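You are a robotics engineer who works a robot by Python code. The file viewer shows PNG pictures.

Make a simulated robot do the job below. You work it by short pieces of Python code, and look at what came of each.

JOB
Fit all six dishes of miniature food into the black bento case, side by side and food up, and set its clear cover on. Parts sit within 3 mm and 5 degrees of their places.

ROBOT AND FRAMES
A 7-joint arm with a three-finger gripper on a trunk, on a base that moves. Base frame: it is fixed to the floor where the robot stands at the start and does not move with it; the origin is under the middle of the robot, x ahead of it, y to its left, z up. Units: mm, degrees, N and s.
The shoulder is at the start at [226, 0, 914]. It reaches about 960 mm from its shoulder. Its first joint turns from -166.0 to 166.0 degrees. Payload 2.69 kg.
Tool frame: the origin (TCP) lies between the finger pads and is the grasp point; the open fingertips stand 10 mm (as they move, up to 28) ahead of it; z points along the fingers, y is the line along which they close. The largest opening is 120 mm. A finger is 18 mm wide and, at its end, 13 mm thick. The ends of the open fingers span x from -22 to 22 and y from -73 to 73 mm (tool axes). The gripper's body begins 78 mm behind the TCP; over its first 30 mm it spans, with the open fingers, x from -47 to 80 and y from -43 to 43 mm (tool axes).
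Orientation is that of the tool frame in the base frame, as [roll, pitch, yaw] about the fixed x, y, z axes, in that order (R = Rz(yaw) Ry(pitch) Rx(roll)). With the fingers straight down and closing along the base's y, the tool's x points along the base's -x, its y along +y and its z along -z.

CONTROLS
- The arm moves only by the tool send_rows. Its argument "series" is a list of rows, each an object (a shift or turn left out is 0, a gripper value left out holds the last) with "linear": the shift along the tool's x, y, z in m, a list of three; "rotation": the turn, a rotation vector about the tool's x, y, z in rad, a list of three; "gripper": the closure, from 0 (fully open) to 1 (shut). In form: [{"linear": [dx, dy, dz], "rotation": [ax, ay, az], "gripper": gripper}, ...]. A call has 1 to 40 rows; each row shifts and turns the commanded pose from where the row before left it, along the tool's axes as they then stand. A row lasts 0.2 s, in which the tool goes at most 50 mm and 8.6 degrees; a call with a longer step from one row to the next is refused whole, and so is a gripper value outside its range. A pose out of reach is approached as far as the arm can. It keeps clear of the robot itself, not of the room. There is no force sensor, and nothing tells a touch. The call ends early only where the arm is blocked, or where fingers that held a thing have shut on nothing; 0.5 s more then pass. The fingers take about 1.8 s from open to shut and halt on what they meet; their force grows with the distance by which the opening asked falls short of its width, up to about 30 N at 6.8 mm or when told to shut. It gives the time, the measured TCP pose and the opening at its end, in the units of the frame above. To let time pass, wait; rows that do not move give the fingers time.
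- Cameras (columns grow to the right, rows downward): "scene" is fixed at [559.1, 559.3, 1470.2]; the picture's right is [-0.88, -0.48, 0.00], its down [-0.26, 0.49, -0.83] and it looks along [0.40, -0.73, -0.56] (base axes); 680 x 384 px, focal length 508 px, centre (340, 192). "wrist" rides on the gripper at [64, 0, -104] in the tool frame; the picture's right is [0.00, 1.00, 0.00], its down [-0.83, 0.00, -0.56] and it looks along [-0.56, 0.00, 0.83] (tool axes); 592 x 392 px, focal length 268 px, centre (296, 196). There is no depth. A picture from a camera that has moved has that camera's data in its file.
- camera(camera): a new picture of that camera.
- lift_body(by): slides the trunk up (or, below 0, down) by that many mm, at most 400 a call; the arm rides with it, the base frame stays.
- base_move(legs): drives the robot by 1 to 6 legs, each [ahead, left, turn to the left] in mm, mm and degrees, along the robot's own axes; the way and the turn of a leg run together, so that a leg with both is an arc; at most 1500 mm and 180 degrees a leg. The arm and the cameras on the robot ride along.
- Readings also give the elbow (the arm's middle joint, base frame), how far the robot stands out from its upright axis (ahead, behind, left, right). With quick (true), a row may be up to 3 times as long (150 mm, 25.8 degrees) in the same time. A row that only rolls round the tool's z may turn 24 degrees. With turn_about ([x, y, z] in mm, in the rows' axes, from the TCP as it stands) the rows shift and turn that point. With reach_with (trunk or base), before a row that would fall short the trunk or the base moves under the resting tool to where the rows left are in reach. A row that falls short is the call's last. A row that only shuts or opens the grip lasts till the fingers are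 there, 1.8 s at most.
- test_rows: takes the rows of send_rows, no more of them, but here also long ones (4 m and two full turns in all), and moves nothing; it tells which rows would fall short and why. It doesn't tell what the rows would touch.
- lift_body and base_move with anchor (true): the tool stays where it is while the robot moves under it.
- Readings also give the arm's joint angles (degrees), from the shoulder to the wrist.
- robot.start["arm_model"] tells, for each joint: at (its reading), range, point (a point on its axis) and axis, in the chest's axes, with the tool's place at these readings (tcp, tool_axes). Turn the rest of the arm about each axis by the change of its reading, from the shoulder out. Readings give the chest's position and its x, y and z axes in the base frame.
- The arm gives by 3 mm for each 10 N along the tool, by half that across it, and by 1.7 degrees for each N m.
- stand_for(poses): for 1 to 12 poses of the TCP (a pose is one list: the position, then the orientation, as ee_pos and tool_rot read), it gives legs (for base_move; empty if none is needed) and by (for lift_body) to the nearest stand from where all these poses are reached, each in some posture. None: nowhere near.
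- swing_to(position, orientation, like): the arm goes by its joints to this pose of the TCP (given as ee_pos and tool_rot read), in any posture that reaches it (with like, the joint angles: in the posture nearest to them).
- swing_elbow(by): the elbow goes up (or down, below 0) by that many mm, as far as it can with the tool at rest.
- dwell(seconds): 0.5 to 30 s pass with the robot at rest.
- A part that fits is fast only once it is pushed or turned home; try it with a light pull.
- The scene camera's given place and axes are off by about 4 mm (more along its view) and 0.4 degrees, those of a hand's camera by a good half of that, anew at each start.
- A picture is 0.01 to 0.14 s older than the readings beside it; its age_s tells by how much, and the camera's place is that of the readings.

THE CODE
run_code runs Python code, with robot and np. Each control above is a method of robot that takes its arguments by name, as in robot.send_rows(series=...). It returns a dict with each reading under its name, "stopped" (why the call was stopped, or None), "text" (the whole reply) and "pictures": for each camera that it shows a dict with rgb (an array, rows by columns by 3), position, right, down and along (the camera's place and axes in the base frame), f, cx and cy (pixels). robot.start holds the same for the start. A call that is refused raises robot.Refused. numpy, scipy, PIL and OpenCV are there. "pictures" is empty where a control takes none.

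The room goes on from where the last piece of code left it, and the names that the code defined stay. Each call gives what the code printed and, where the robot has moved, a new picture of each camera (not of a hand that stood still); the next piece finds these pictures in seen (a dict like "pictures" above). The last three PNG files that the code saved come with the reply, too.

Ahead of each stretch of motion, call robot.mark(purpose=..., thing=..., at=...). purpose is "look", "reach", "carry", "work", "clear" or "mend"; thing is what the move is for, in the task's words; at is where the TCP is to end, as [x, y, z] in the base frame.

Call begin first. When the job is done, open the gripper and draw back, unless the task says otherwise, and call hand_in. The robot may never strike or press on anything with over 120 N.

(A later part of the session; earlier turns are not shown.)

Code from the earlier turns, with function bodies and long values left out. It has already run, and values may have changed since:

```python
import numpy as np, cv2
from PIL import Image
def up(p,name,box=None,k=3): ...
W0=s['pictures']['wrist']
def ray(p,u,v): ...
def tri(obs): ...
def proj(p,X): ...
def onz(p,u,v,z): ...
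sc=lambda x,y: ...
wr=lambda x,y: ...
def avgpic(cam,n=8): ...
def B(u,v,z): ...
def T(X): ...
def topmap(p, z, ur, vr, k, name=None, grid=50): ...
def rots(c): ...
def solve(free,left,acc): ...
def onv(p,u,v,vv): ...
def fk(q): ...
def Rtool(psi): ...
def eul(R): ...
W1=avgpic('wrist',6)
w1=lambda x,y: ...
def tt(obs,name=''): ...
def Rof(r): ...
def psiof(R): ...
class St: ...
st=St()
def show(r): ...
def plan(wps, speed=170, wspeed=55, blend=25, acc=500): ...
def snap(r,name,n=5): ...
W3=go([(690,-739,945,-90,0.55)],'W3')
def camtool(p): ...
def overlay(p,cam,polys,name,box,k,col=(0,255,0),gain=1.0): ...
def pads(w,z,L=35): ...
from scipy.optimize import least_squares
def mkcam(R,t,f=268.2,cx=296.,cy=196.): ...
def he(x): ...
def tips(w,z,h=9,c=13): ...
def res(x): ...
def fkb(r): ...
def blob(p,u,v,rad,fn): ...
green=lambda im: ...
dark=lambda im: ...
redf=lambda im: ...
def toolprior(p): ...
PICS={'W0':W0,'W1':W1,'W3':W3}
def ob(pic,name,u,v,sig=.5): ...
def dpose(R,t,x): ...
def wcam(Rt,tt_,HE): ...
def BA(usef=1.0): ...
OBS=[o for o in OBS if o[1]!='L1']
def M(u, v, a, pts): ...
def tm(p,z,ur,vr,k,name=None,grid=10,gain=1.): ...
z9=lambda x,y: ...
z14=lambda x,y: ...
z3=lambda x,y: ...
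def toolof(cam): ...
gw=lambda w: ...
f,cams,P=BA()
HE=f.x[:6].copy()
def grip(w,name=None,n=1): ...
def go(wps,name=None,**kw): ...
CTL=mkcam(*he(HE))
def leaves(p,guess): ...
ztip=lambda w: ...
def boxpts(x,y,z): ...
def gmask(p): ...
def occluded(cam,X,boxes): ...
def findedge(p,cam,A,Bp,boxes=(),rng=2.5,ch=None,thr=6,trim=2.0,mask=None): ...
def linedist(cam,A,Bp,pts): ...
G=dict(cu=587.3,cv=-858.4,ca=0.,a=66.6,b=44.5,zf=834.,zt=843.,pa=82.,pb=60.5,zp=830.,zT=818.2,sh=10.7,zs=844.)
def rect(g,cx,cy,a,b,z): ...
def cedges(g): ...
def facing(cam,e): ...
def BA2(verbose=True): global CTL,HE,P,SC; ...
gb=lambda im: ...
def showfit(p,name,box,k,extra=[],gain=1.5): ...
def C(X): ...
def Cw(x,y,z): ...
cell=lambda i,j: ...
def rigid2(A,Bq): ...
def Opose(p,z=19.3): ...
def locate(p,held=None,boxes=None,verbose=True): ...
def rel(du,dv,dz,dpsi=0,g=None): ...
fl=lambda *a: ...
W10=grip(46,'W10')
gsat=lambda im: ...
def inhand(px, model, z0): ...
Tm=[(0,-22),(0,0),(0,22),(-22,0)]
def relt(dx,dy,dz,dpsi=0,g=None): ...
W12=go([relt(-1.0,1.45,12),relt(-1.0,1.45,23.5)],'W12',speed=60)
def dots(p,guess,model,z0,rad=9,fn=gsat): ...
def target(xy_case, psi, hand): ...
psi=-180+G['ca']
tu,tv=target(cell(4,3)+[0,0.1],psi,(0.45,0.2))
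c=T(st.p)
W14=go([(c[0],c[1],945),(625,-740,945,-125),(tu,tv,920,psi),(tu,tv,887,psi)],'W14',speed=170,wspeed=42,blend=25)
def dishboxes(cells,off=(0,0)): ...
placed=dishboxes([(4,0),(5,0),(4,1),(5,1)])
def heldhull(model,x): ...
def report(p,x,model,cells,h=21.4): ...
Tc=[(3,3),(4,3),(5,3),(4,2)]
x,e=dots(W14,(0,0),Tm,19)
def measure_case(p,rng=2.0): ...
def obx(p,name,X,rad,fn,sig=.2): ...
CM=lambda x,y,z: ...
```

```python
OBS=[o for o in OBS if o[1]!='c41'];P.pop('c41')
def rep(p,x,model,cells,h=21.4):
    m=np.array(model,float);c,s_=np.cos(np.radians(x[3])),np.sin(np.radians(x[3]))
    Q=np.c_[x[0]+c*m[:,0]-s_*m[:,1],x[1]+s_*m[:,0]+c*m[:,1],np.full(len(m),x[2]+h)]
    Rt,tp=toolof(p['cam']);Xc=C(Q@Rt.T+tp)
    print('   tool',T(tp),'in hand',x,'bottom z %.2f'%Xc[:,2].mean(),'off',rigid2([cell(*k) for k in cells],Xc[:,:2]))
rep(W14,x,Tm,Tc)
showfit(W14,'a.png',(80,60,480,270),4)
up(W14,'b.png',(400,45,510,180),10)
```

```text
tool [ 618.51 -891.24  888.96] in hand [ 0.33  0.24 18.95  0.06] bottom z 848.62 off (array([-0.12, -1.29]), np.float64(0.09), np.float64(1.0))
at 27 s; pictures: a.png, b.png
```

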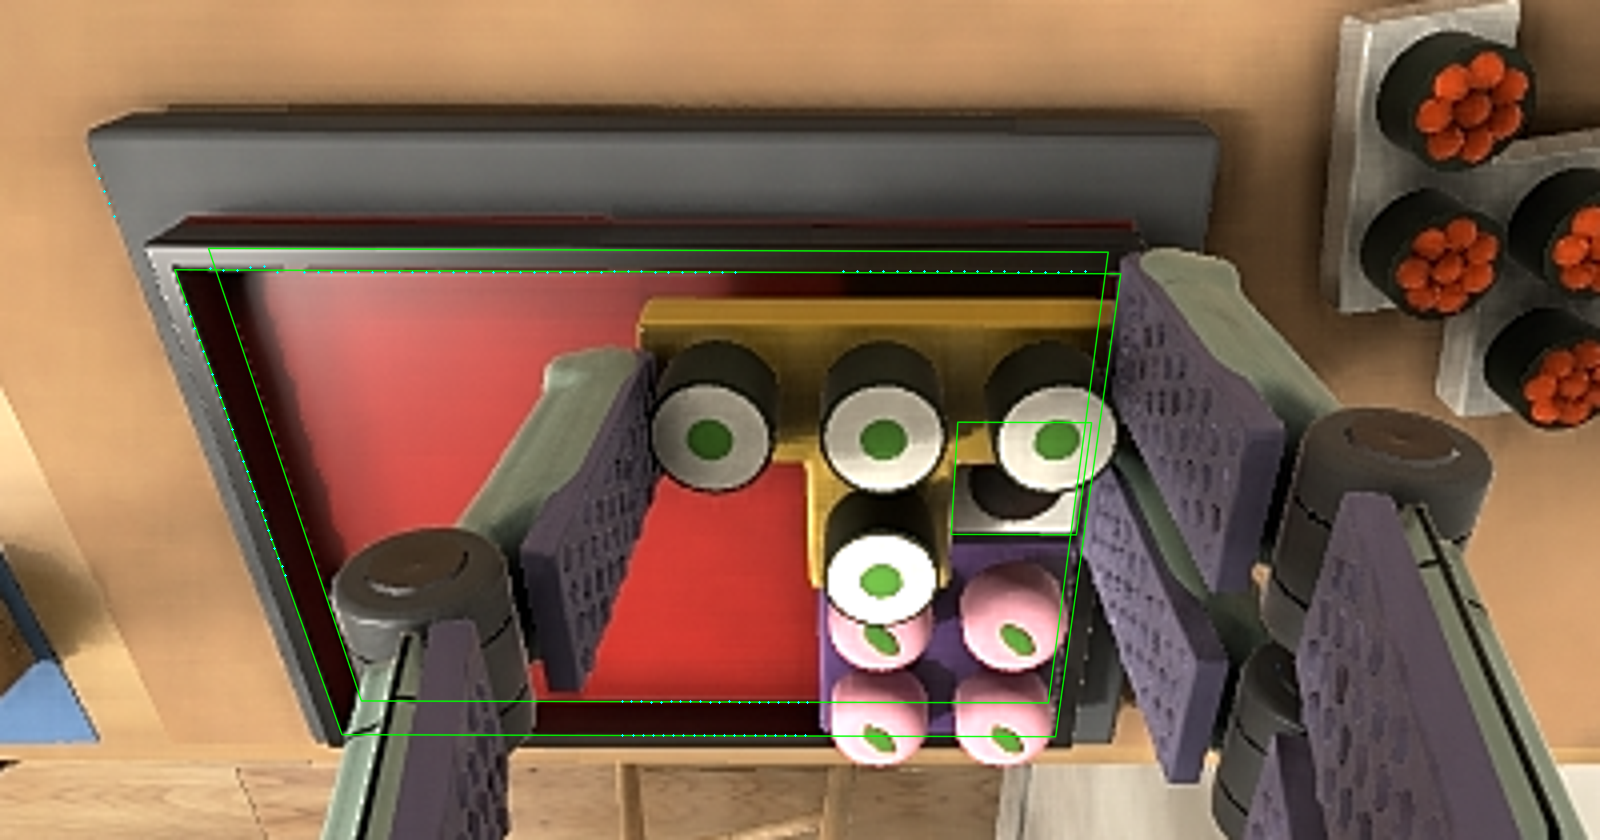

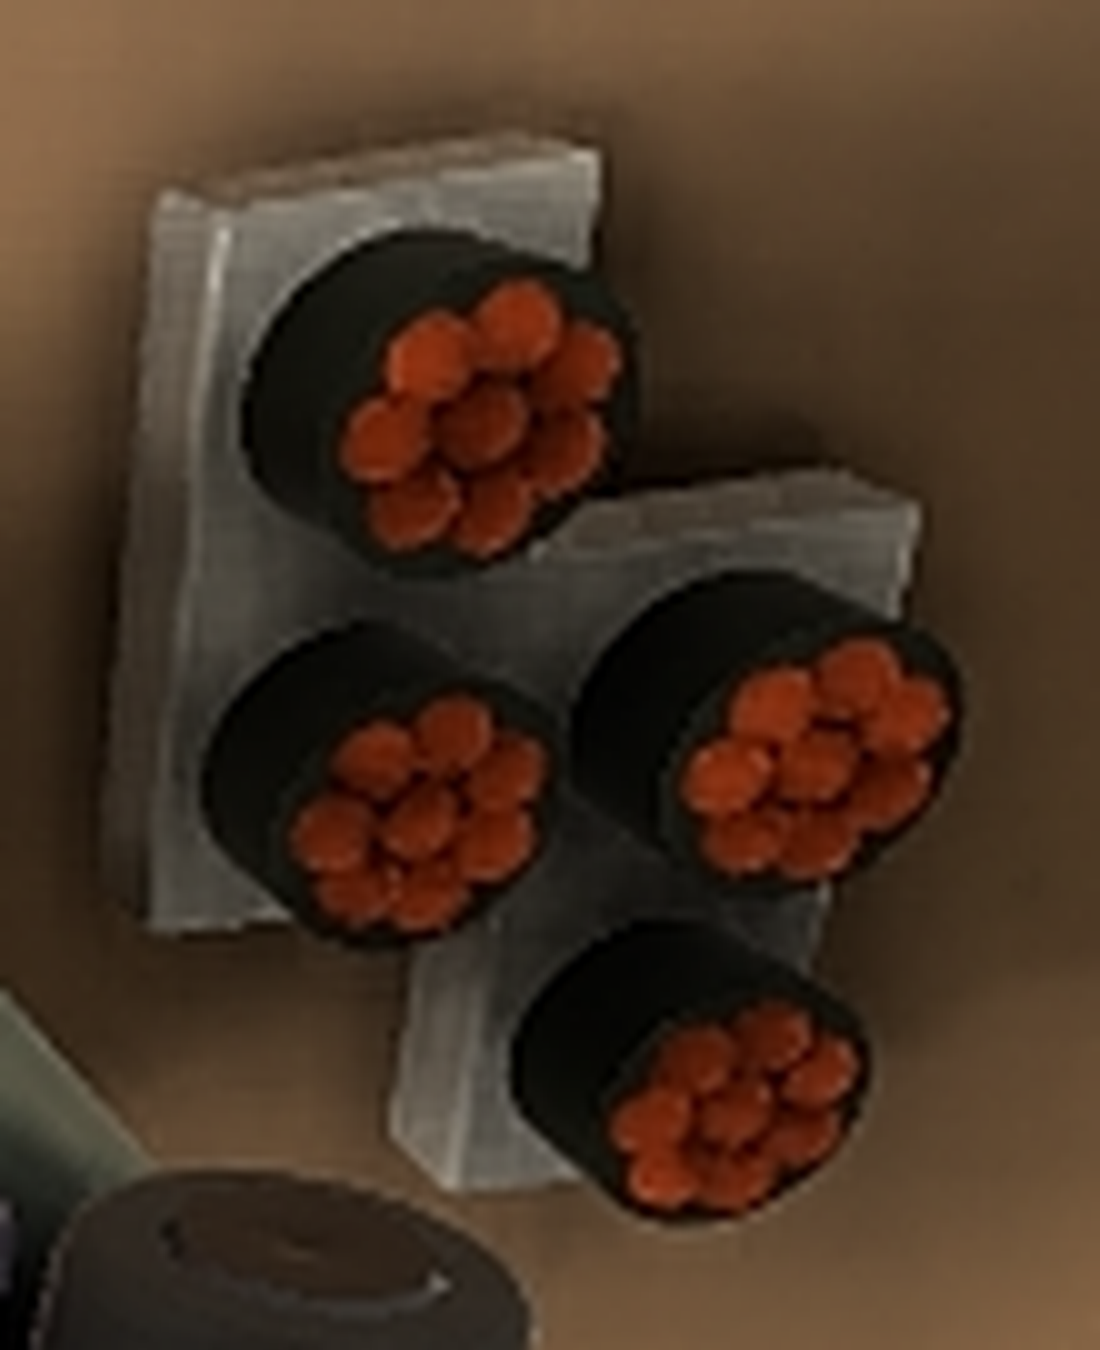

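```python
LM=[(P['c40'],green,5),(P['c50'],green,5),(P['c51'],green,5)]
def locate(p,held=None,boxes=None,verbose=True,skip=None,lms=None):
    if held is not None: p['held']=held
    if boxes is not None: p['boxes']=boxes
    if skip is not None: p['skip']=skip
    R,t=toolprior(p);E=cedges(G);x=np.zeros(6);p['cam']=wcam(R,t,HE)
    for rng in (3,2,1.5):
        em=measure_case(p,rng);lo=[]
        for X,fn,rmm in (lms or []):
            u,v=proj(p['cam'],X);lo.append((X,np.array(blob(p,u,v,rmm*268/((X-p['cam']['position'])@p['cam']['along']),fn))))
        def rs(x):
            c=wcam(*dpose(R,t,x),HE)
            return np.concatenate([x[:3]/.5,x[3:]/.06]+[linedist(c,*E[e],pts)/(.22*np.sqrt(len(pts)/2)) for e,pts in em]+[(proj(c,X)-q)/.2 for X,q in lo])
        x=least_squares(rs,x,loss='soft_l1').x;p['cam']=wcam(*dpose(R,t,x),HE)
    Rt,tp=toolof(p['cam'])
    if verbose: print('   loc',T(tp),'%.2f'%psiof(Rt),'tilt',np.degrees(T(Rt[:,2])[:2]),x,{e:round(float(np.median(linedist(p['cam'],*E[e],pts))),2) for e,pts in em},[proj(p['cam'],X)-q for X,q in lo])
def rep(p,x,model,cells,h=21.4):
    m=np.array(model,float);c,s_=np.cos(np.radians(x[3])),np.sin(np.radians(x[3]))
    Q=np.c_[x[0]+c*m[:,0]-s_*m[:,1],x[1]+s_*m[:,0]+c*m[:,1],np.full(len(m),x[2]+h)]
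    Rt,tp=toolof(p['cam']);Xc=C(Q@Rt.T+tp);o=rigid2([cell(*k) for k in cells],Xc[:,:2])
    print('   in hand',x,'bottom z %.2f'%Xc[:,2].mean(),'off',o[0],o[1]);return o[0],o[1],Xc[:,2].mean()
W15=go([rel(1.4,-0.2,-3)],'W15',speed=25)
x,e=dots(W15,(0,0),Tm,19);locate(W15,heldhull(Tm,x),placed,skip=['pb2'],lms=LM);o,a,zb=rep(W15,x,Tm,Tc)
if np.abs(o).max()<0.7:
    W16=go([rel(0,0,834.7-zb)],'W16',speed=25)
    x,e=dots(W16,(0,0),Tm,19);locate(W16,heldhull(Tm,x),placed,skip=['pb2'],lms=LM);o,a,zb=rep(W16,x,Tm,Tc)
    showfit(W16,'a.png',(180,100,420,280),7)
```

```text
t 27.5 tcp [ 620.57 -891.64  886.6 ] psi -180.20 tilt [-0.1  0.1] w 59.8 | cmd [ 621.22 -891.98  884.  ] -180.33 | stop None
   q [66.3, 106.4, -83.7, 114.4, -72.5, 88.8, 9.9] elbow [ 262.49 -917.19 1119.5 ] trunk [-591.0, 22.0]
   est [ 620.8  -891.12  886.21] -180.12
   loc [ 620.78 -891.59  886.22] -180.10 tilt [-0.13  0.1 ] [ 0.29 -0.37  0.01 -0.01  0.07  0.01] {'fl0': -0.1, 'it0': -0.53, 'pt1': 0.03, 'it2': -0.11, 'it3': 0.03, 'pt3': 0.0} [array([-0.05, -0.37]), array([-0.01, -0.66]), array([ 0.1 , -0.04])]
   in hand [ 0.37  0.27 18.96  0.11] bottom z 845.87 off [0.17 0.96] 0.12
at 27 s; pictures: scene, wrist
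```

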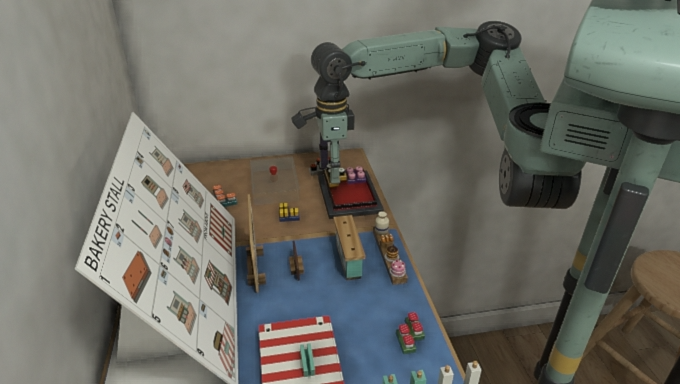

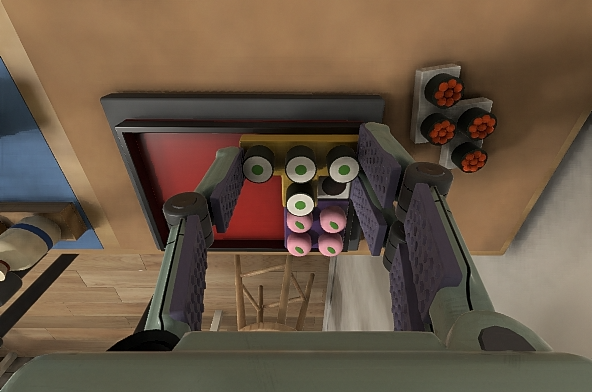

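```python
W16=go([rel(-0.7,0,-1.2),rel(-0.7,0,-11.2)],'W16',speed=18,blend=1)
x,e=dots(W16,(0,0),Tm,19);locate(W16,heldhull(Tm,x),placed,skip=['pb2'],lms=LM);o,a,zb=rep(W16,x,Tm,Tc)
showfit(W16,'a.png',(180,100,420,280),7)
```

```text
t 28.5 tcp [ 620.66 -891.21  874.8 ] psi -180.30 tilt [-0.1  0. ] w 59.8 | cmd [ 620.52 -891.98  872.8 ] -180.33 | stop None
   q [66.3, 105.6, -85.1, 114.9, -73.7, 88.0, 10.2] elbow [ 261.86 -918.61 1113.6 ] trunk [-591.0, 22.0]
   est [ 619.79 -891.46  874.58] -180.21
   loc [ 619.96 -892.1   874.24] -180.20 tilt [-0.2   0.04] [ 0.53 -0.39 -0.34 -0.    0.05  0.01] {'fl0': -0.36, 'it0': 0.02, 'pt1': -0.03, 'it2': -0.09, 'it3': 0.02, 'pt3': -0.0} [array([ 0.04, -0.73]), array([-0.11, -1.46]), array([0.11, 0.04])]
   in hand [ 0.43  0.25 18.83  0.07] bottom z 834.03 off [0.71 0.16] 0.06
at 28 s; pictures: scene, wrist, a.png
```

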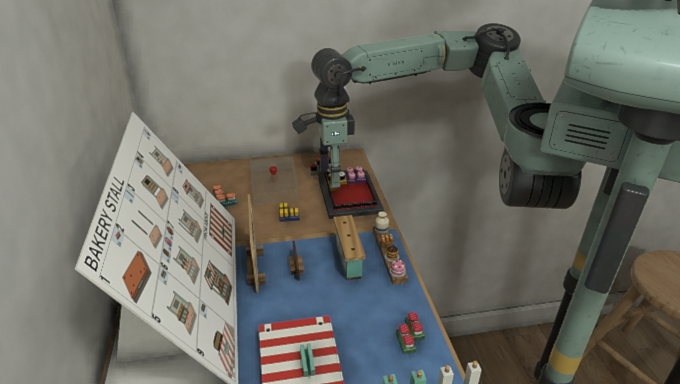

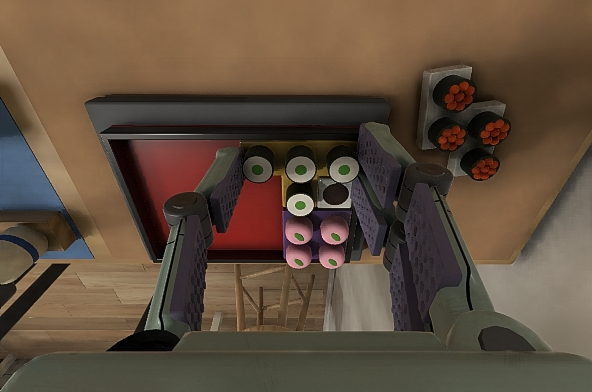

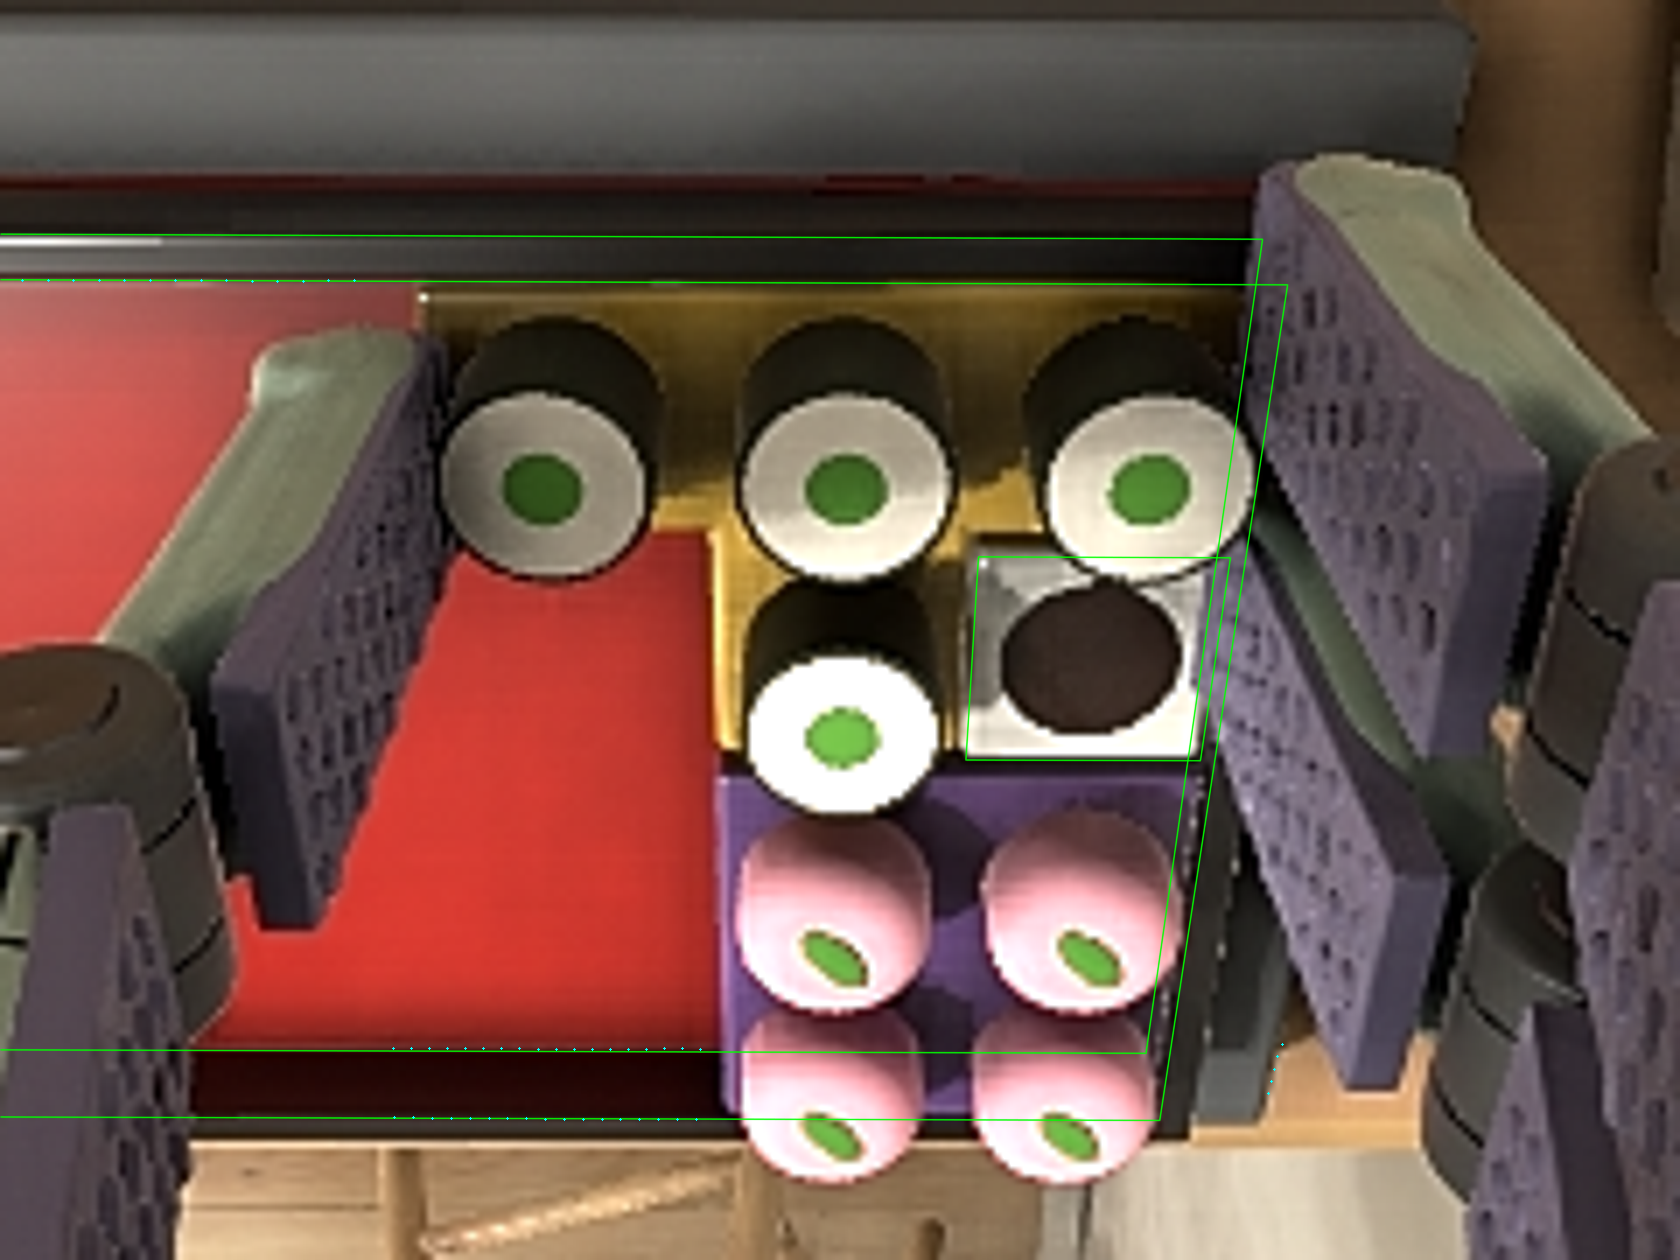

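```python
def outline(cells,sh=0.8):
    cs=set(cells);ed={}
    for i,j in cs:
        for (di,dj),a,b in [((0,-1),(0,0),(1,0)),((1,0),(1,0),(1,1)),((0,1),(1,1),(0,1)),((-1,0),(0,1),(0,0))]:
            if (i+di,j+dj) not in cs: ed[(i+a[0],j+a[1])]=(i+b[0],j+b[1])
    s0=min(ed);loop=[s0]
    while ed[loop[-1]]!=s0: loop.append(ed[loop[-1]])
    L=np.array(loop,float);out=[]
    for k in range(len(L)):
        d0=L[k]-L[k-1];d1=L[(k+1)%len(L)]-L[k]
        if (d0!=d1).any(): out.append((L[k]-.5)*22+sh*(np.array([-d0[1],d0[0]])+[-d1[1],d1[0]]))
    return np.array(out)
HB=10.0
def dedges(cells,x,sh=.8,hb=None):
    o=outline(cells,sh);E={};hb=hb or HB
    for k in range(len(o)):
        for nm,z in (('t',x[2]+hb),('b',x[2])):
            E[nm+str(k)]=tuple(M(x[0],x[1],x[3],[np.r_[o[k],z],np.r_[o[(k+1)%len(o)],z]]))
    return E
def fitdish(ps,cells,x0,zsig=.3,skip=(),bottoms=True,fr=9.0,free=False,boxes=(),ch=None,rngs=(3,2,1.3),front=False):
    x=np.r_[x0,.8,HB].astype(float)
    for rng in rngs:
        E=dedges(cells,x,x[4],x[5]);ms=[]
        for p in ps:
            cam=p['cam'];q=dict(p);q.pop('held',None);m=gmask(q);c=(x[0],x[1],x[3])
            fb=[c+((22*i-fr,22*j-fr,x[2]+HB),(22*i+fr,22*j+fr,x[2]+21.5)) for i,j in cells]+list(boxes)
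            bb=[c+((22*i-11,22*j-11,x[2]+HB-1),(22*i+11,22*j+11,x[2]+HB)) for i,j in cells]
            for k,e in E.items():
                fc=facing(cam,e)
                if k in skip or (p['name'],k) in skip: continue
                if k[0]=='t' and (fc<0.02 or (front and fc>.3)): bx=fb
                elif k[0]=='b' and fc>.2 and bottoms: bx=fb+bb
                else: continue
                pts=findedge(p,cam,*e,boxes=bx,rng=rng,mask=m,trim=2,thr=5,ch=ch)
                if len(pts)>=3: ms.append((p,k,pts))
        def rs(x):
            E=dedges(cells,x,x[4],x[5])
            return np.concatenate([[(x[2]-x0[2])/zsig,(x[4]-.8)/(.3 if free else .05),(x[5]-HB)/(.7 if free else .05)],(x[[0,1,3]]-np.array(x0)[[0,1,3]])/5]+[linedist(p['cam'],*E[k],pts)/(.25*np.sqrt(len(pts)/3)) for p,k,pts in ms])
        f=least_squares(rs,x,loss='soft_l1',f_scale=.6);x=f.x
    E=dedges(cells,x,x[4],x[5]);sd=np.sqrt(np.diag(np.linalg.pinv(f.jac.T@f.jac)))
    print('dish',x,'sd',sd[:4],{p['name']+k:round(float(np.median(linedist(p['cam'],*E[k],pts))),2) for p,k,pts in ms})
    for p in ps: p['dm']=[(k,pts) for q,k,pts in ms if q is p]
    return x[:4]
def showdish(p,cells,x,name,k=9,gain=1.4,m=22):
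    E=dedges(cells,x);q=proj(p['cam'],np.array([e[0] for e in E.values()]))
    box=tuple(int(v) for v in np.r_[np.maximum(q.min(0)-m,0),q.max(0)+m])
    im=overlay(p,p['cam'],[np.array(e) for kk,e in E.items() if kk[0]=='t' or facing(p['cam'],e)>0]+[[M(x[0],x[1],x[3],[22*i,22*j,x[2]+21.2])] for i,j in cells],None,box,k,gain=gain)
    for e,pts in p.get('dm',[]):
        for q in pts: cv2.circle(im,tuple(int(x) for x in (q-box[:2])*k),2,(0,255,255),-1)
    Image.fromarray(im).save(name)
W1['name']='W1';W0['name']='W0'
Sl=[(0,0),(0,-1),(1,-1),(1,-2)]
xS=fitdish([W14,W15,W16],Sl,[652.7,-970.5,818.7,9],free=True)
showdish(W16,Sl,xS,'a.png')
```

```text
dish [ 652.37 -970.21  818.44    8.58    0.8    10.  ] sd [0.27 0.4  0.45 0.13] {'W14b1': 0.09, 'W14b4': 0.1, 'W14b7': -0.21, 'W15b4': -0.11, 'W15b6': -0.08, 'W15b7': 0.06, 'W16b4': 0.1, 'W16b6': 0.06, 'W16b7': 0.12}
at 28 s; pictures: a.png
```

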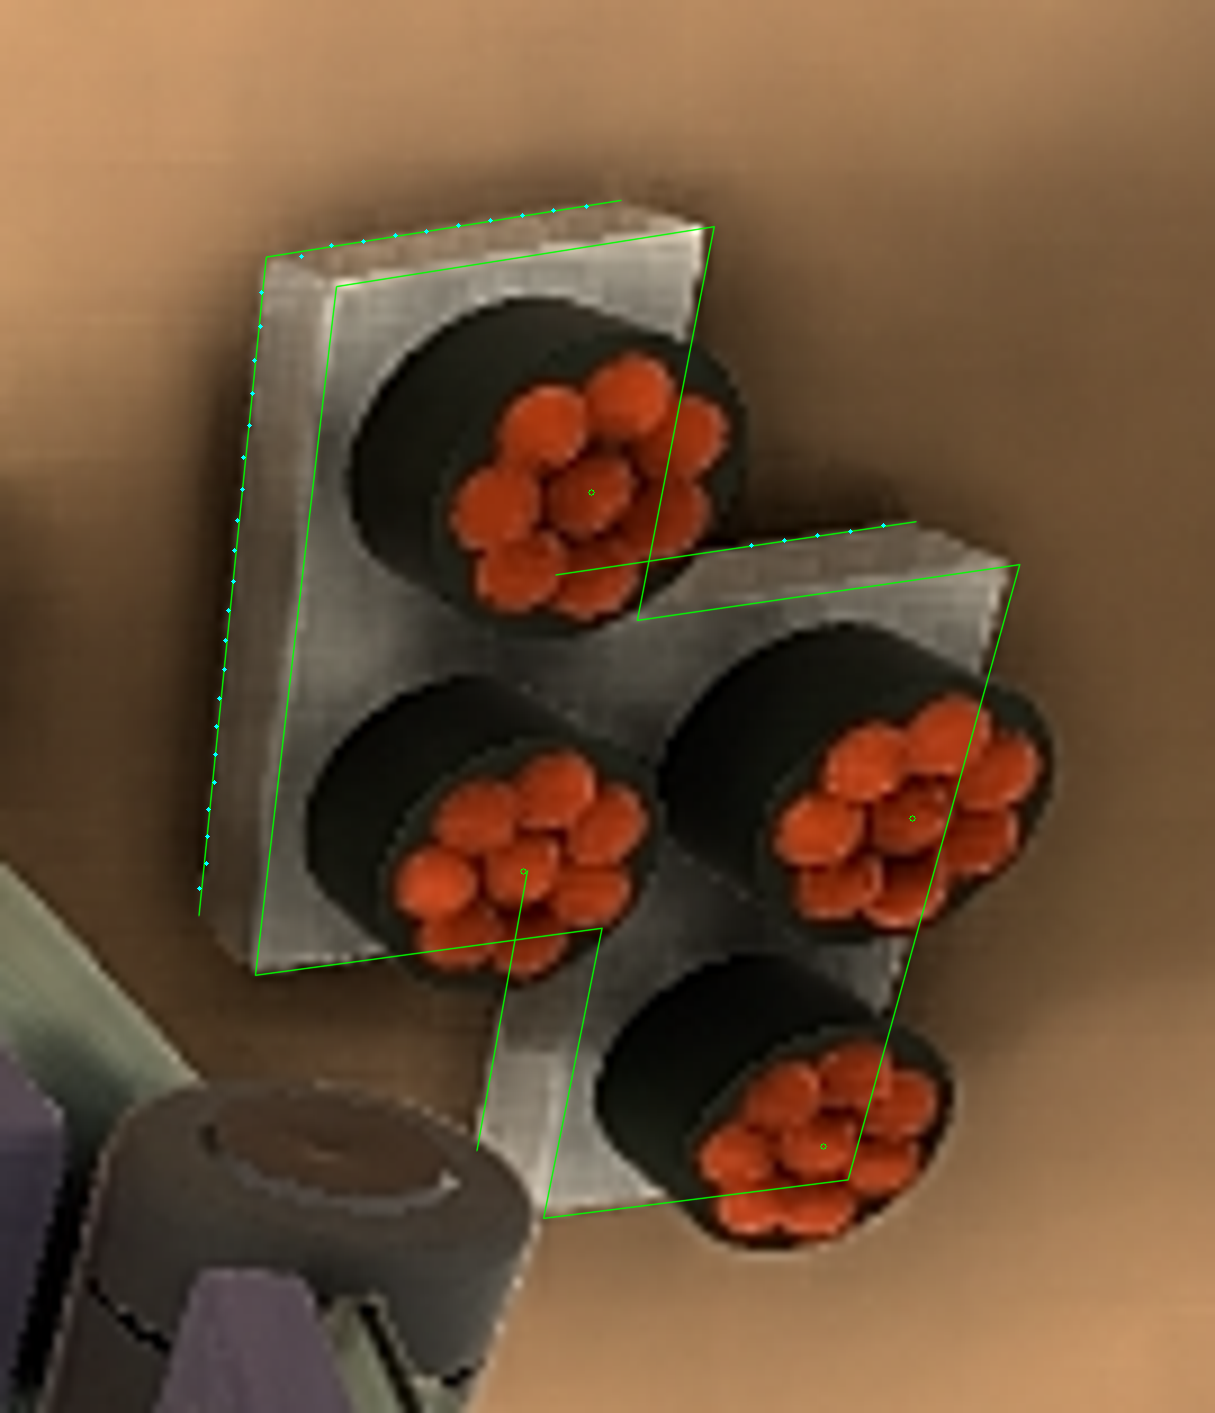

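```python
_occ=occluded
def occluded(cam,X,boxes):
    out=_occ(cam,X,[b for b in boxes if len(b)==5]);o=cam['position']
    for b in boxes:
        if len(b)==3:
            c,r_,h=b
            for z in np.linspace(c[2],c[2]+h,8):
                t=(z-X[:,2])/(o[2]-X[:,2]);Y=X+(o-X)*t[:,None]
                out|=(t>=0)&(np.linalg.norm(Y[:,:2]-c[:2],axis=1)<r_)
    return out
HB=9.0
def fitdish(ps,cells,x0,zsig=.3,skip=(),bottoms=True,fr=9.5,free=False,boxes=(),ch=None,rngs=(3,2,1.3),front=False):
    x=np.r_[x0,.8,HB].astype(float)
    for rng in rngs:
        E=dedges(cells,x,x[4],x[5]);ms=[]
        for p in ps:
            cam=p['cam'];q=dict(p);q.pop('held',None);m=gmask(q);c=(x[0],x[1],x[3])
            if np.isscalar(fr): fb=[(M(*c,[22*i,22*j,x[2]+HB]),fr,12.5) for i,j in cells]
            else: fb=[c+((22*i-fr[0],22*j-fr[1],x[2]+HB),(22*i+fr[0],22*j+fr[1],x[2]+21.5)) for i,j in cells]
            fb+=list(boxes)
            bb=[c+((22*i-11,22*j-11,x[2]+HB-1),(22*i+11,22*j+11,x[2]+HB)) for i,j in cells]
            for k,e in E.items():
                fc=facing(cam,e)
                if k in skip or (p['name'],k) in skip: continue
                if k[0]=='t' and (fc<0.02 or (front and fc>.2)): bx=fb
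                elif k[0]=='b' and fc>.2 and bottoms: bx=fb+bb
                else: continue
                pts=findedge(p,cam,*e,boxes=bx,rng=rng,mask=m,trim=1.5,thr=5,ch=ch)
                if len(pts)>=2: ms.append((p,k,pts))
        def rs(x):
            E=dedges(cells,x,x[4],x[5])
            return np.concatenate([[(x[2]-x0[2])/zsig,(x[4]-.8)/(.3 if free else .05),(x[5]-HB)/(.7 if free else .05)],(x[[0,1,3]]-np.array(x0)[[0,1,3]])/5]+[linedist(p['cam'],*E[k],pts)/(.25*np.sqrt(max(1,len(pts)/3))) for p,k,pts in ms])
        f=least_squares(rs,x,loss='soft_l1',f_scale=.6);x=f.x
    E=dedges(cells,x,x[4],x[5]);sd=np.sqrt(np.diag(np.linalg.pinv(f.jac.T@f.jac)))
    print('dish',x,'sd',sd[:4],{p['name']+k:round(float(np.median(linedist(p['cam'],*E[k],pts))),2) for p,k,pts in ms})
    for p in ps: p['dm']=[(k,pts) for q,k,pts in ms if q is p]
    return x[:4]
xS=fitdish([W14,W15,W16,W3,W1],Sl,[652.4,-970.2,818.7,8.6],free=True)
showdish(W16,Sl,xS,'a.png')
print(T(M(xS[0],xS[1],xS[3],[-6,-11,0])))
```

```text
dish [ 652.61 -969.72  819.51    8.66    0.84    9.1 ] sd [0.1  0.15 0.24 0.11] {'W14t0': 0.14, 'W14b1': 0.41, 'W14t3': 0.13, 'W14b4': 0.09, 'W14t5': 0.51, 'W14b7': -0.23, 'W15t0': 0.12, 'W15t3': -0.21, 'W15b4': 0.01, 'W15t5': 0.23, 'W15b6': -0.2, 'W15b7': 0.05, 'W16t3': -0.43, 'W16b4': 0.25, 'W16t5': -0.01, 'W16b6': -0.02, 'W16b7': 0.1, 'W3t0': 0.1, 'W3b1': -0.16, 'W3t3': -0.2, 'W3b6': 0.16, 'W3b7': -0.04, 'W1b0': -0.8, 'W1b1': -0.07, 'W1b2': -0.4, 'W1t3': 0.15, 'W1t6': -0.35, 'W1b7': -0.19}
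[ 640.84 -965.44    0.  ]
at 28 s; pictures: a.png
```

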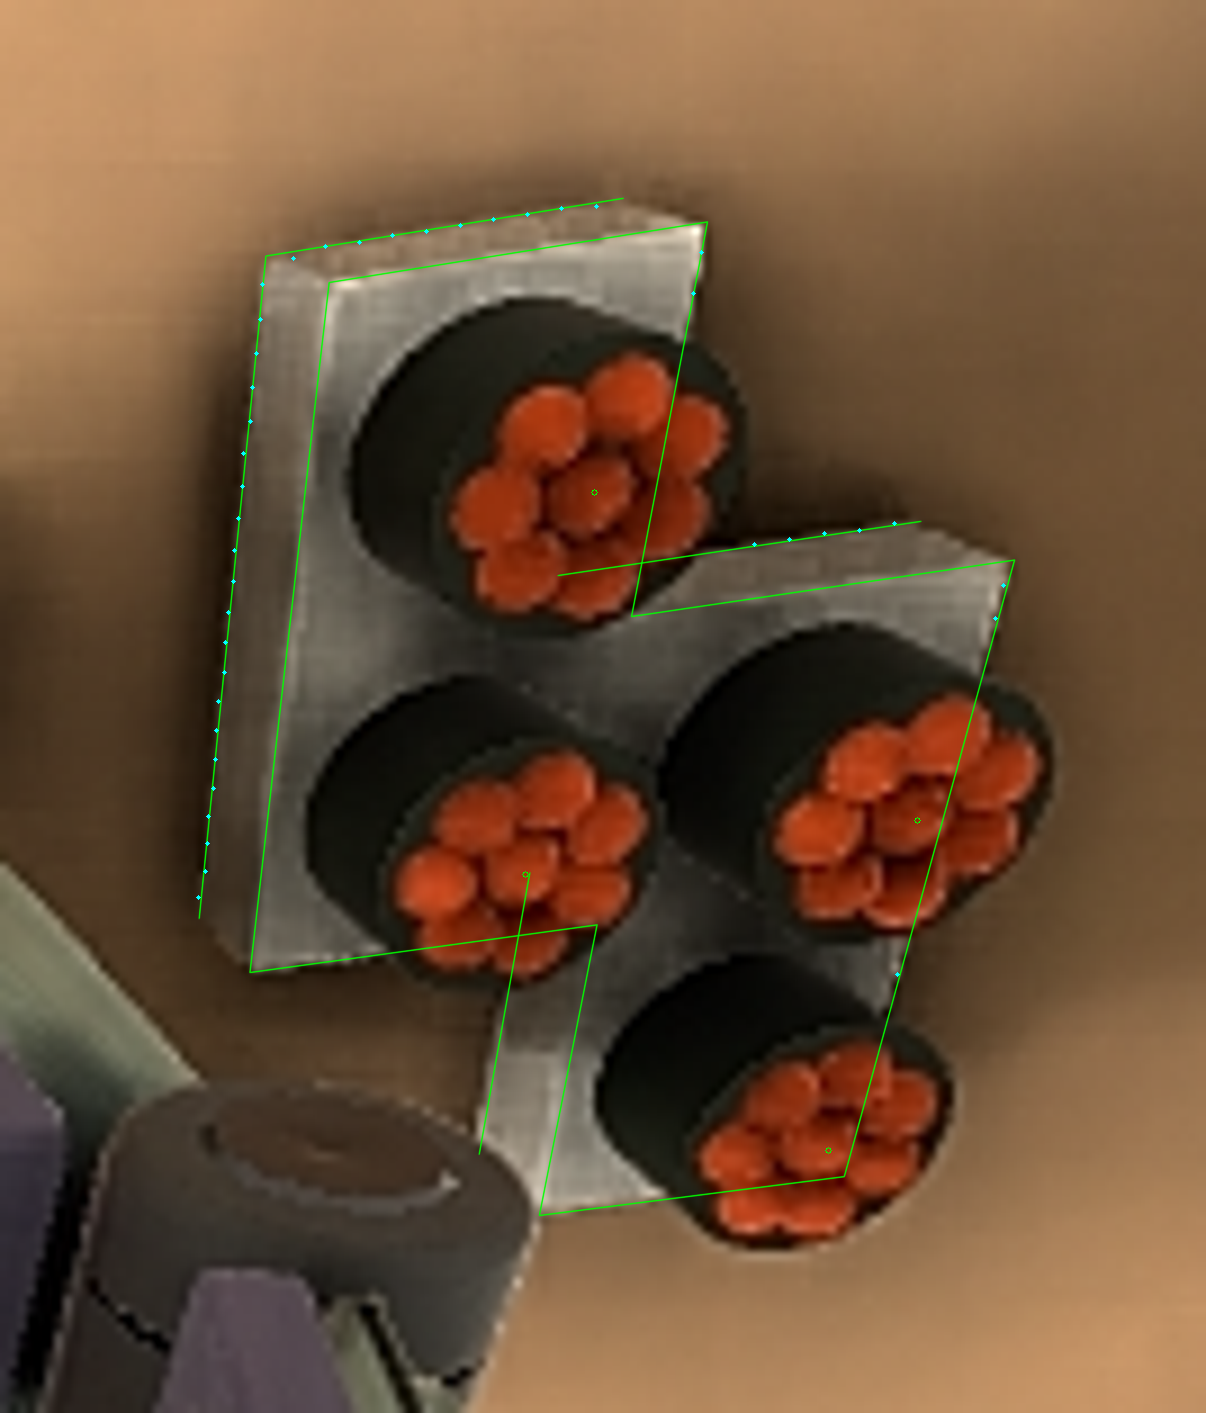

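```python
c=T(st.p)
robot.mark(purpose='clear',thing='yellow T-shaped dish of miniature food',at=fl(c[0],c[1],c[2]))
W17=grip(67,'W17')
x,e=dots(W17,(0,0),Tm,19);locate(W17,heldhull(Tm,x),placed,skip=['pb2'],lms=LM[2:]);o,a,zb=rep(W17,x,Tm,Tc)
placed+=dishboxes(Tc)
g=T(M(xS[0],xS[1]-.3,xS[3],[-6.3,-11,0]))
robot.mark(purpose='reach',thing='grey S-shaped dish of miniature food',at=fl(g[0],g[1],859))
W18=go([(c[0],c[1],903),(g[0],g[1],903,-90+xS[3],gw(48)),(g[0],g[1],876)],'W18',speed=150,wspeed=60,blend=14)
locate(W18,[],placed)
xS1=fitdish([W18],Sl,[xS[0],xS[1],819,xS[3]],zsig=.5)
showdish(W18,Sl,xS1,'a.png')
def handpose(p,x,pt=(0,0)):
    Rt,tp=toolof(p['cam']);X=M(x[0],x[1],x[3],[pt[0],pt[1],x[2]]);return Rt.T@(X-tp),(x[3]-psiof(Rt)+45)%90-45
print(handpose(W18,xS1,(-6.3,-11)))
```

```text
t 29.2 tcp [ 621.3  -891.21  874.4 ] psi -180.30 tilt [-0.1  0. ] w 67.0 | cmd [ 620.52 -891.98  872.8 ] -180.33 | stop None
   q [66.3, 105.6, -85.1, 114.9, -73.8, 87.9, 10.2] elbow [ 261.86 -918.61 1113.6 ] trunk [-591.0, 22.0]
   loc [ 620.89 -892.4   874.15] -180.26 tilt [-0.11 -0.  ] [ 0.8  -0.41 -0.05  0.02  0.01 -0.06] {'fl0': 0.07, 'it0': -0.1, 'pt1': 0.33, 'st1': -0.5, 'it2': -0.12, 'it3': 0.07, 'pt3': -0.05} [array([-0.32, -0.1 ])]
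   in hand [-0.36  0.19 18.33  0.14] bottom z 834.43 off [0.96 0.35] -0.07
Traceback (most recent call last):
  File "code32", line 9, in <module>
    W18=go([(c[0],c[1],903),(g[0],g[1],903,-90+xS[3],gw(48)),(g[0],g[1],876)],'W18',speed=150,wspeed=60,blend=14)
  File "code16", line 7, in go
    p=_go(wps,name,**kw);R,t=toolprior(p);p['cam']=wcam(R,t,HE);print('   est',T(t),'%.2f'%psiof(R));return p
  File "code9", line 46, in go
    r=robot.send_rows(series=rows)
Refused: row 3 steps farther than a row can; nothing moved
at 29 s; pictures: scene, wrist
```

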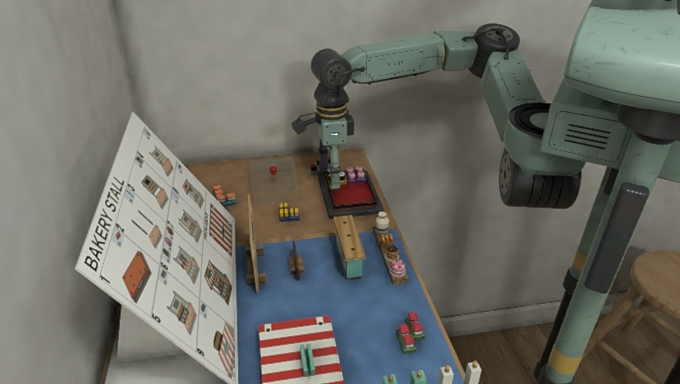

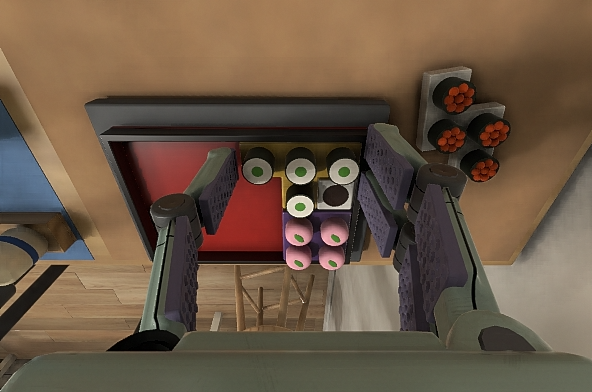

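```python
W18=go([(c[0],c[1],905),(g[0],g[1],903,-90+xS[3],gw(48)),(g[0],g[1],876)],'W18',speed=150,wspeed=42,blend=13)
locate(W18,[],placed)
xS1=fitdish([W18],Sl,[xS[0],xS[1],819,xS[3]],zsig=.5)
showdish(W18,Sl,xS1,'a.png')
def handpose(p,x,pt=(0,0)):
    Rt,tp=toolof(p['cam']);X=M(x[0],x[1],x[3],[pt[0],pt[1],x[2]]);return Rt.T@(X-tp),(x[3]-psiof(Rt)+45)%90-45
print(handpose(W18,xS1,(-6.3,-11)))
```

```text
t 32.7 tcp [ 640.72 -964.96  877.1 ] psi -81.40 tilt [0.1  0.01] w 48.2 | cmd [ 640.79 -965.45  876.  ] -81.34 | stop None
   q [62.0, 96.7, -81.2, 100.7, -81.7, 97.3, -98.0] elbow [ 281.4  -935.47 1061.1 ] trunk [-591.0, 22.0]
   est [ 640.64 -965.35  876.14] -81.28
   loc [ 639.74 -965.26  876.21] -81.29 tilt [0.02 0.04] [-0.75 -0.5   0.07  0.01  0.02 -0.01] {'pt0': -0.03, 'pt1': 0.2, 'st1': -0.22, 'pt2': -0.01} []
dish [ 652.2  -970.29  819.02    8.84    0.77    8.99] sd [0.08 0.23 0.42 0.25] {'W18t0': 0.2, 'W18t3': -0.46, 'W18t4': 0.08, 'W18t6': 0.1, 'W18b7': -0.09}
(array([-0.62,  0.52, 57.19]), np.float64(0.13118099008741524))
at 33 s; pictures: scene, wrist, a.png
```

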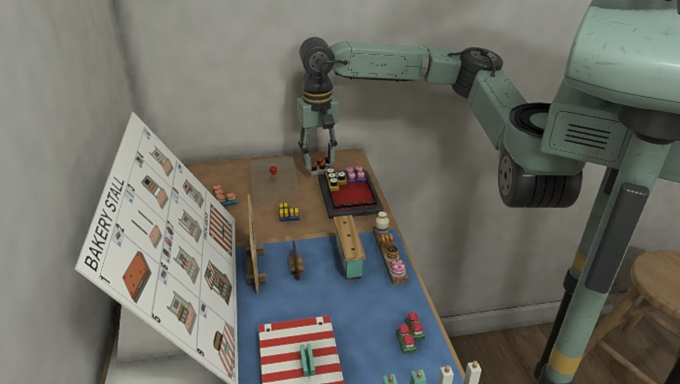

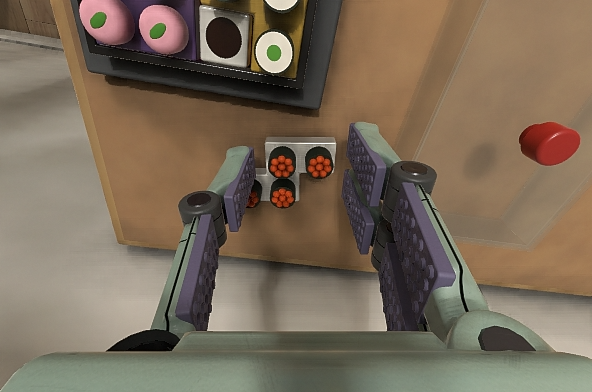

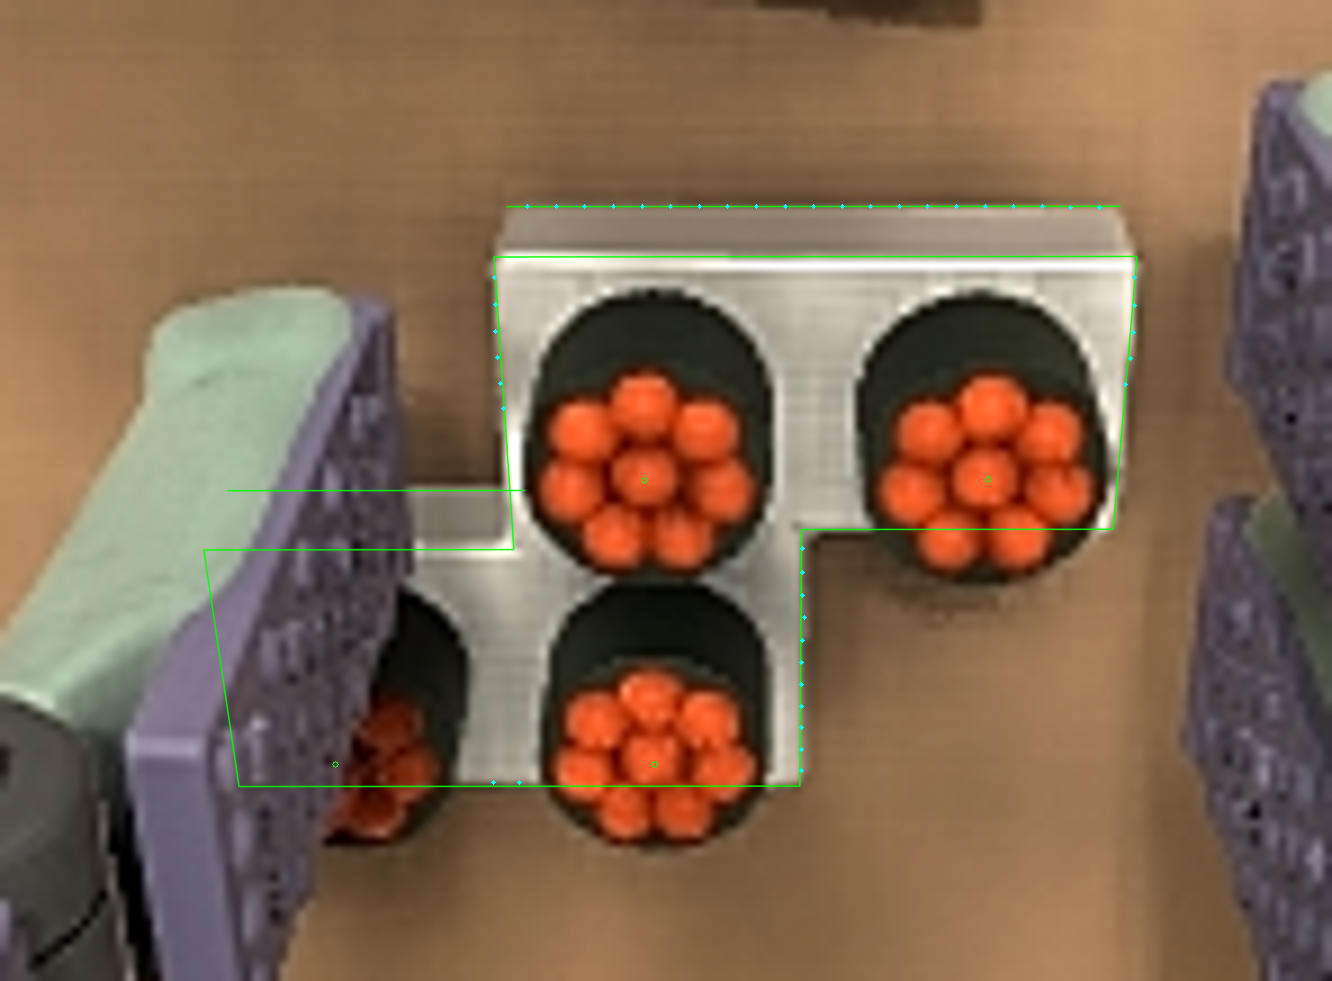

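```python
W19=go([relt(-0.5,0.5,8),relt(-0.5,0.5,16.8)],'W19',speed=50)
locate(W19,[],placed)
xS2=fitdish([W19],Sl,[xS1[0],xS1[1],819,xS1[3]],zsig=.5);h,a=handpose(W19,xS2,(-6.3,-11));print(h,a)
if abs(h[0])<1 and abs(h[1])<1.2 and 39<h[2]<42:
    W20=grip(33,'W20');locate(W20,[],placed)
    xS3=fitdish([W20],Sl,[xS2[0],xS2[1],819,xS2[3]],zsig=.5);print(handpose(W20,xS3,(-6.3,-11)))
    showdish(W20,Sl,xS3,'a.png',m=35)
```

```text
t 33.6 tcp [ 640.65 -965.68  860.3 ] psi -81.40 tilt [-0.18 -0.13] w 48.2 | cmd [ 641.36 -965.86  859.2 ] -81.34 | stop None
   q [62.1, 95.6, -82.7, 101.2, -83.0, 96.1, -97.9] elbow [ 283.25 -935.41 1052.1 ] trunk [-591.0, 22.0]
   est [ 640.54 -965.26  859.7 ] -81.31
   loc [ 640.58 -965.9   859.13] -81.33 tilt [-0.11 -0.01] [ 0.43 -0.47 -0.57  0.02  0.   -0.02] {'pt1': 0.22, 'st1': -0.19, 'pt2': -0.03} []
dish [ 652.46 -970.42  818.13    9.34    0.79    9.  ] sd [0.08 0.32 0.6  0.28] {'W19t0': -0.05, 'W19t4': 0.17, 'W19t6': -0.17, 'W19b7': -0.05}
[-0.09  0.07 41.  ] 0.6737826716801578
t 35.1 tcp [ 640.73 -965.74  860.2 ] psi -81.40 tilt [-0.18 -0.13] w 38.4 | cmd [ 641.36 -965.86  859.2 ] -81.34 | stop None
   q [62.1, 95.6, -82.7, 101.2, -83.1, 96.1, -97.9] elbow [ 283.25 -935.41 1052.1 ] trunk [-591.0, 22.0]
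   loc [ 640.64 -965.91  858.94] -81.33 tilt [-0.11 -0.04] [ 0.33 -0.32 -0.7   0.02  0.   -0.02] {'pt1': 0.18, 'st1': -0.21, 'pt2': -0.01} []
dish [ 652.96 -970.21  819.      8.15    0.8     9.  ] sd [0.21 0.24 0.5  0.45] {'W20t4': 0.01, 'W20b7': 0.0}
(array([ 0.31,  0.67, 39.94]), np.float64(-0.5120190532732352))
at 35 s; pictures: scene, wrist, a.png
```

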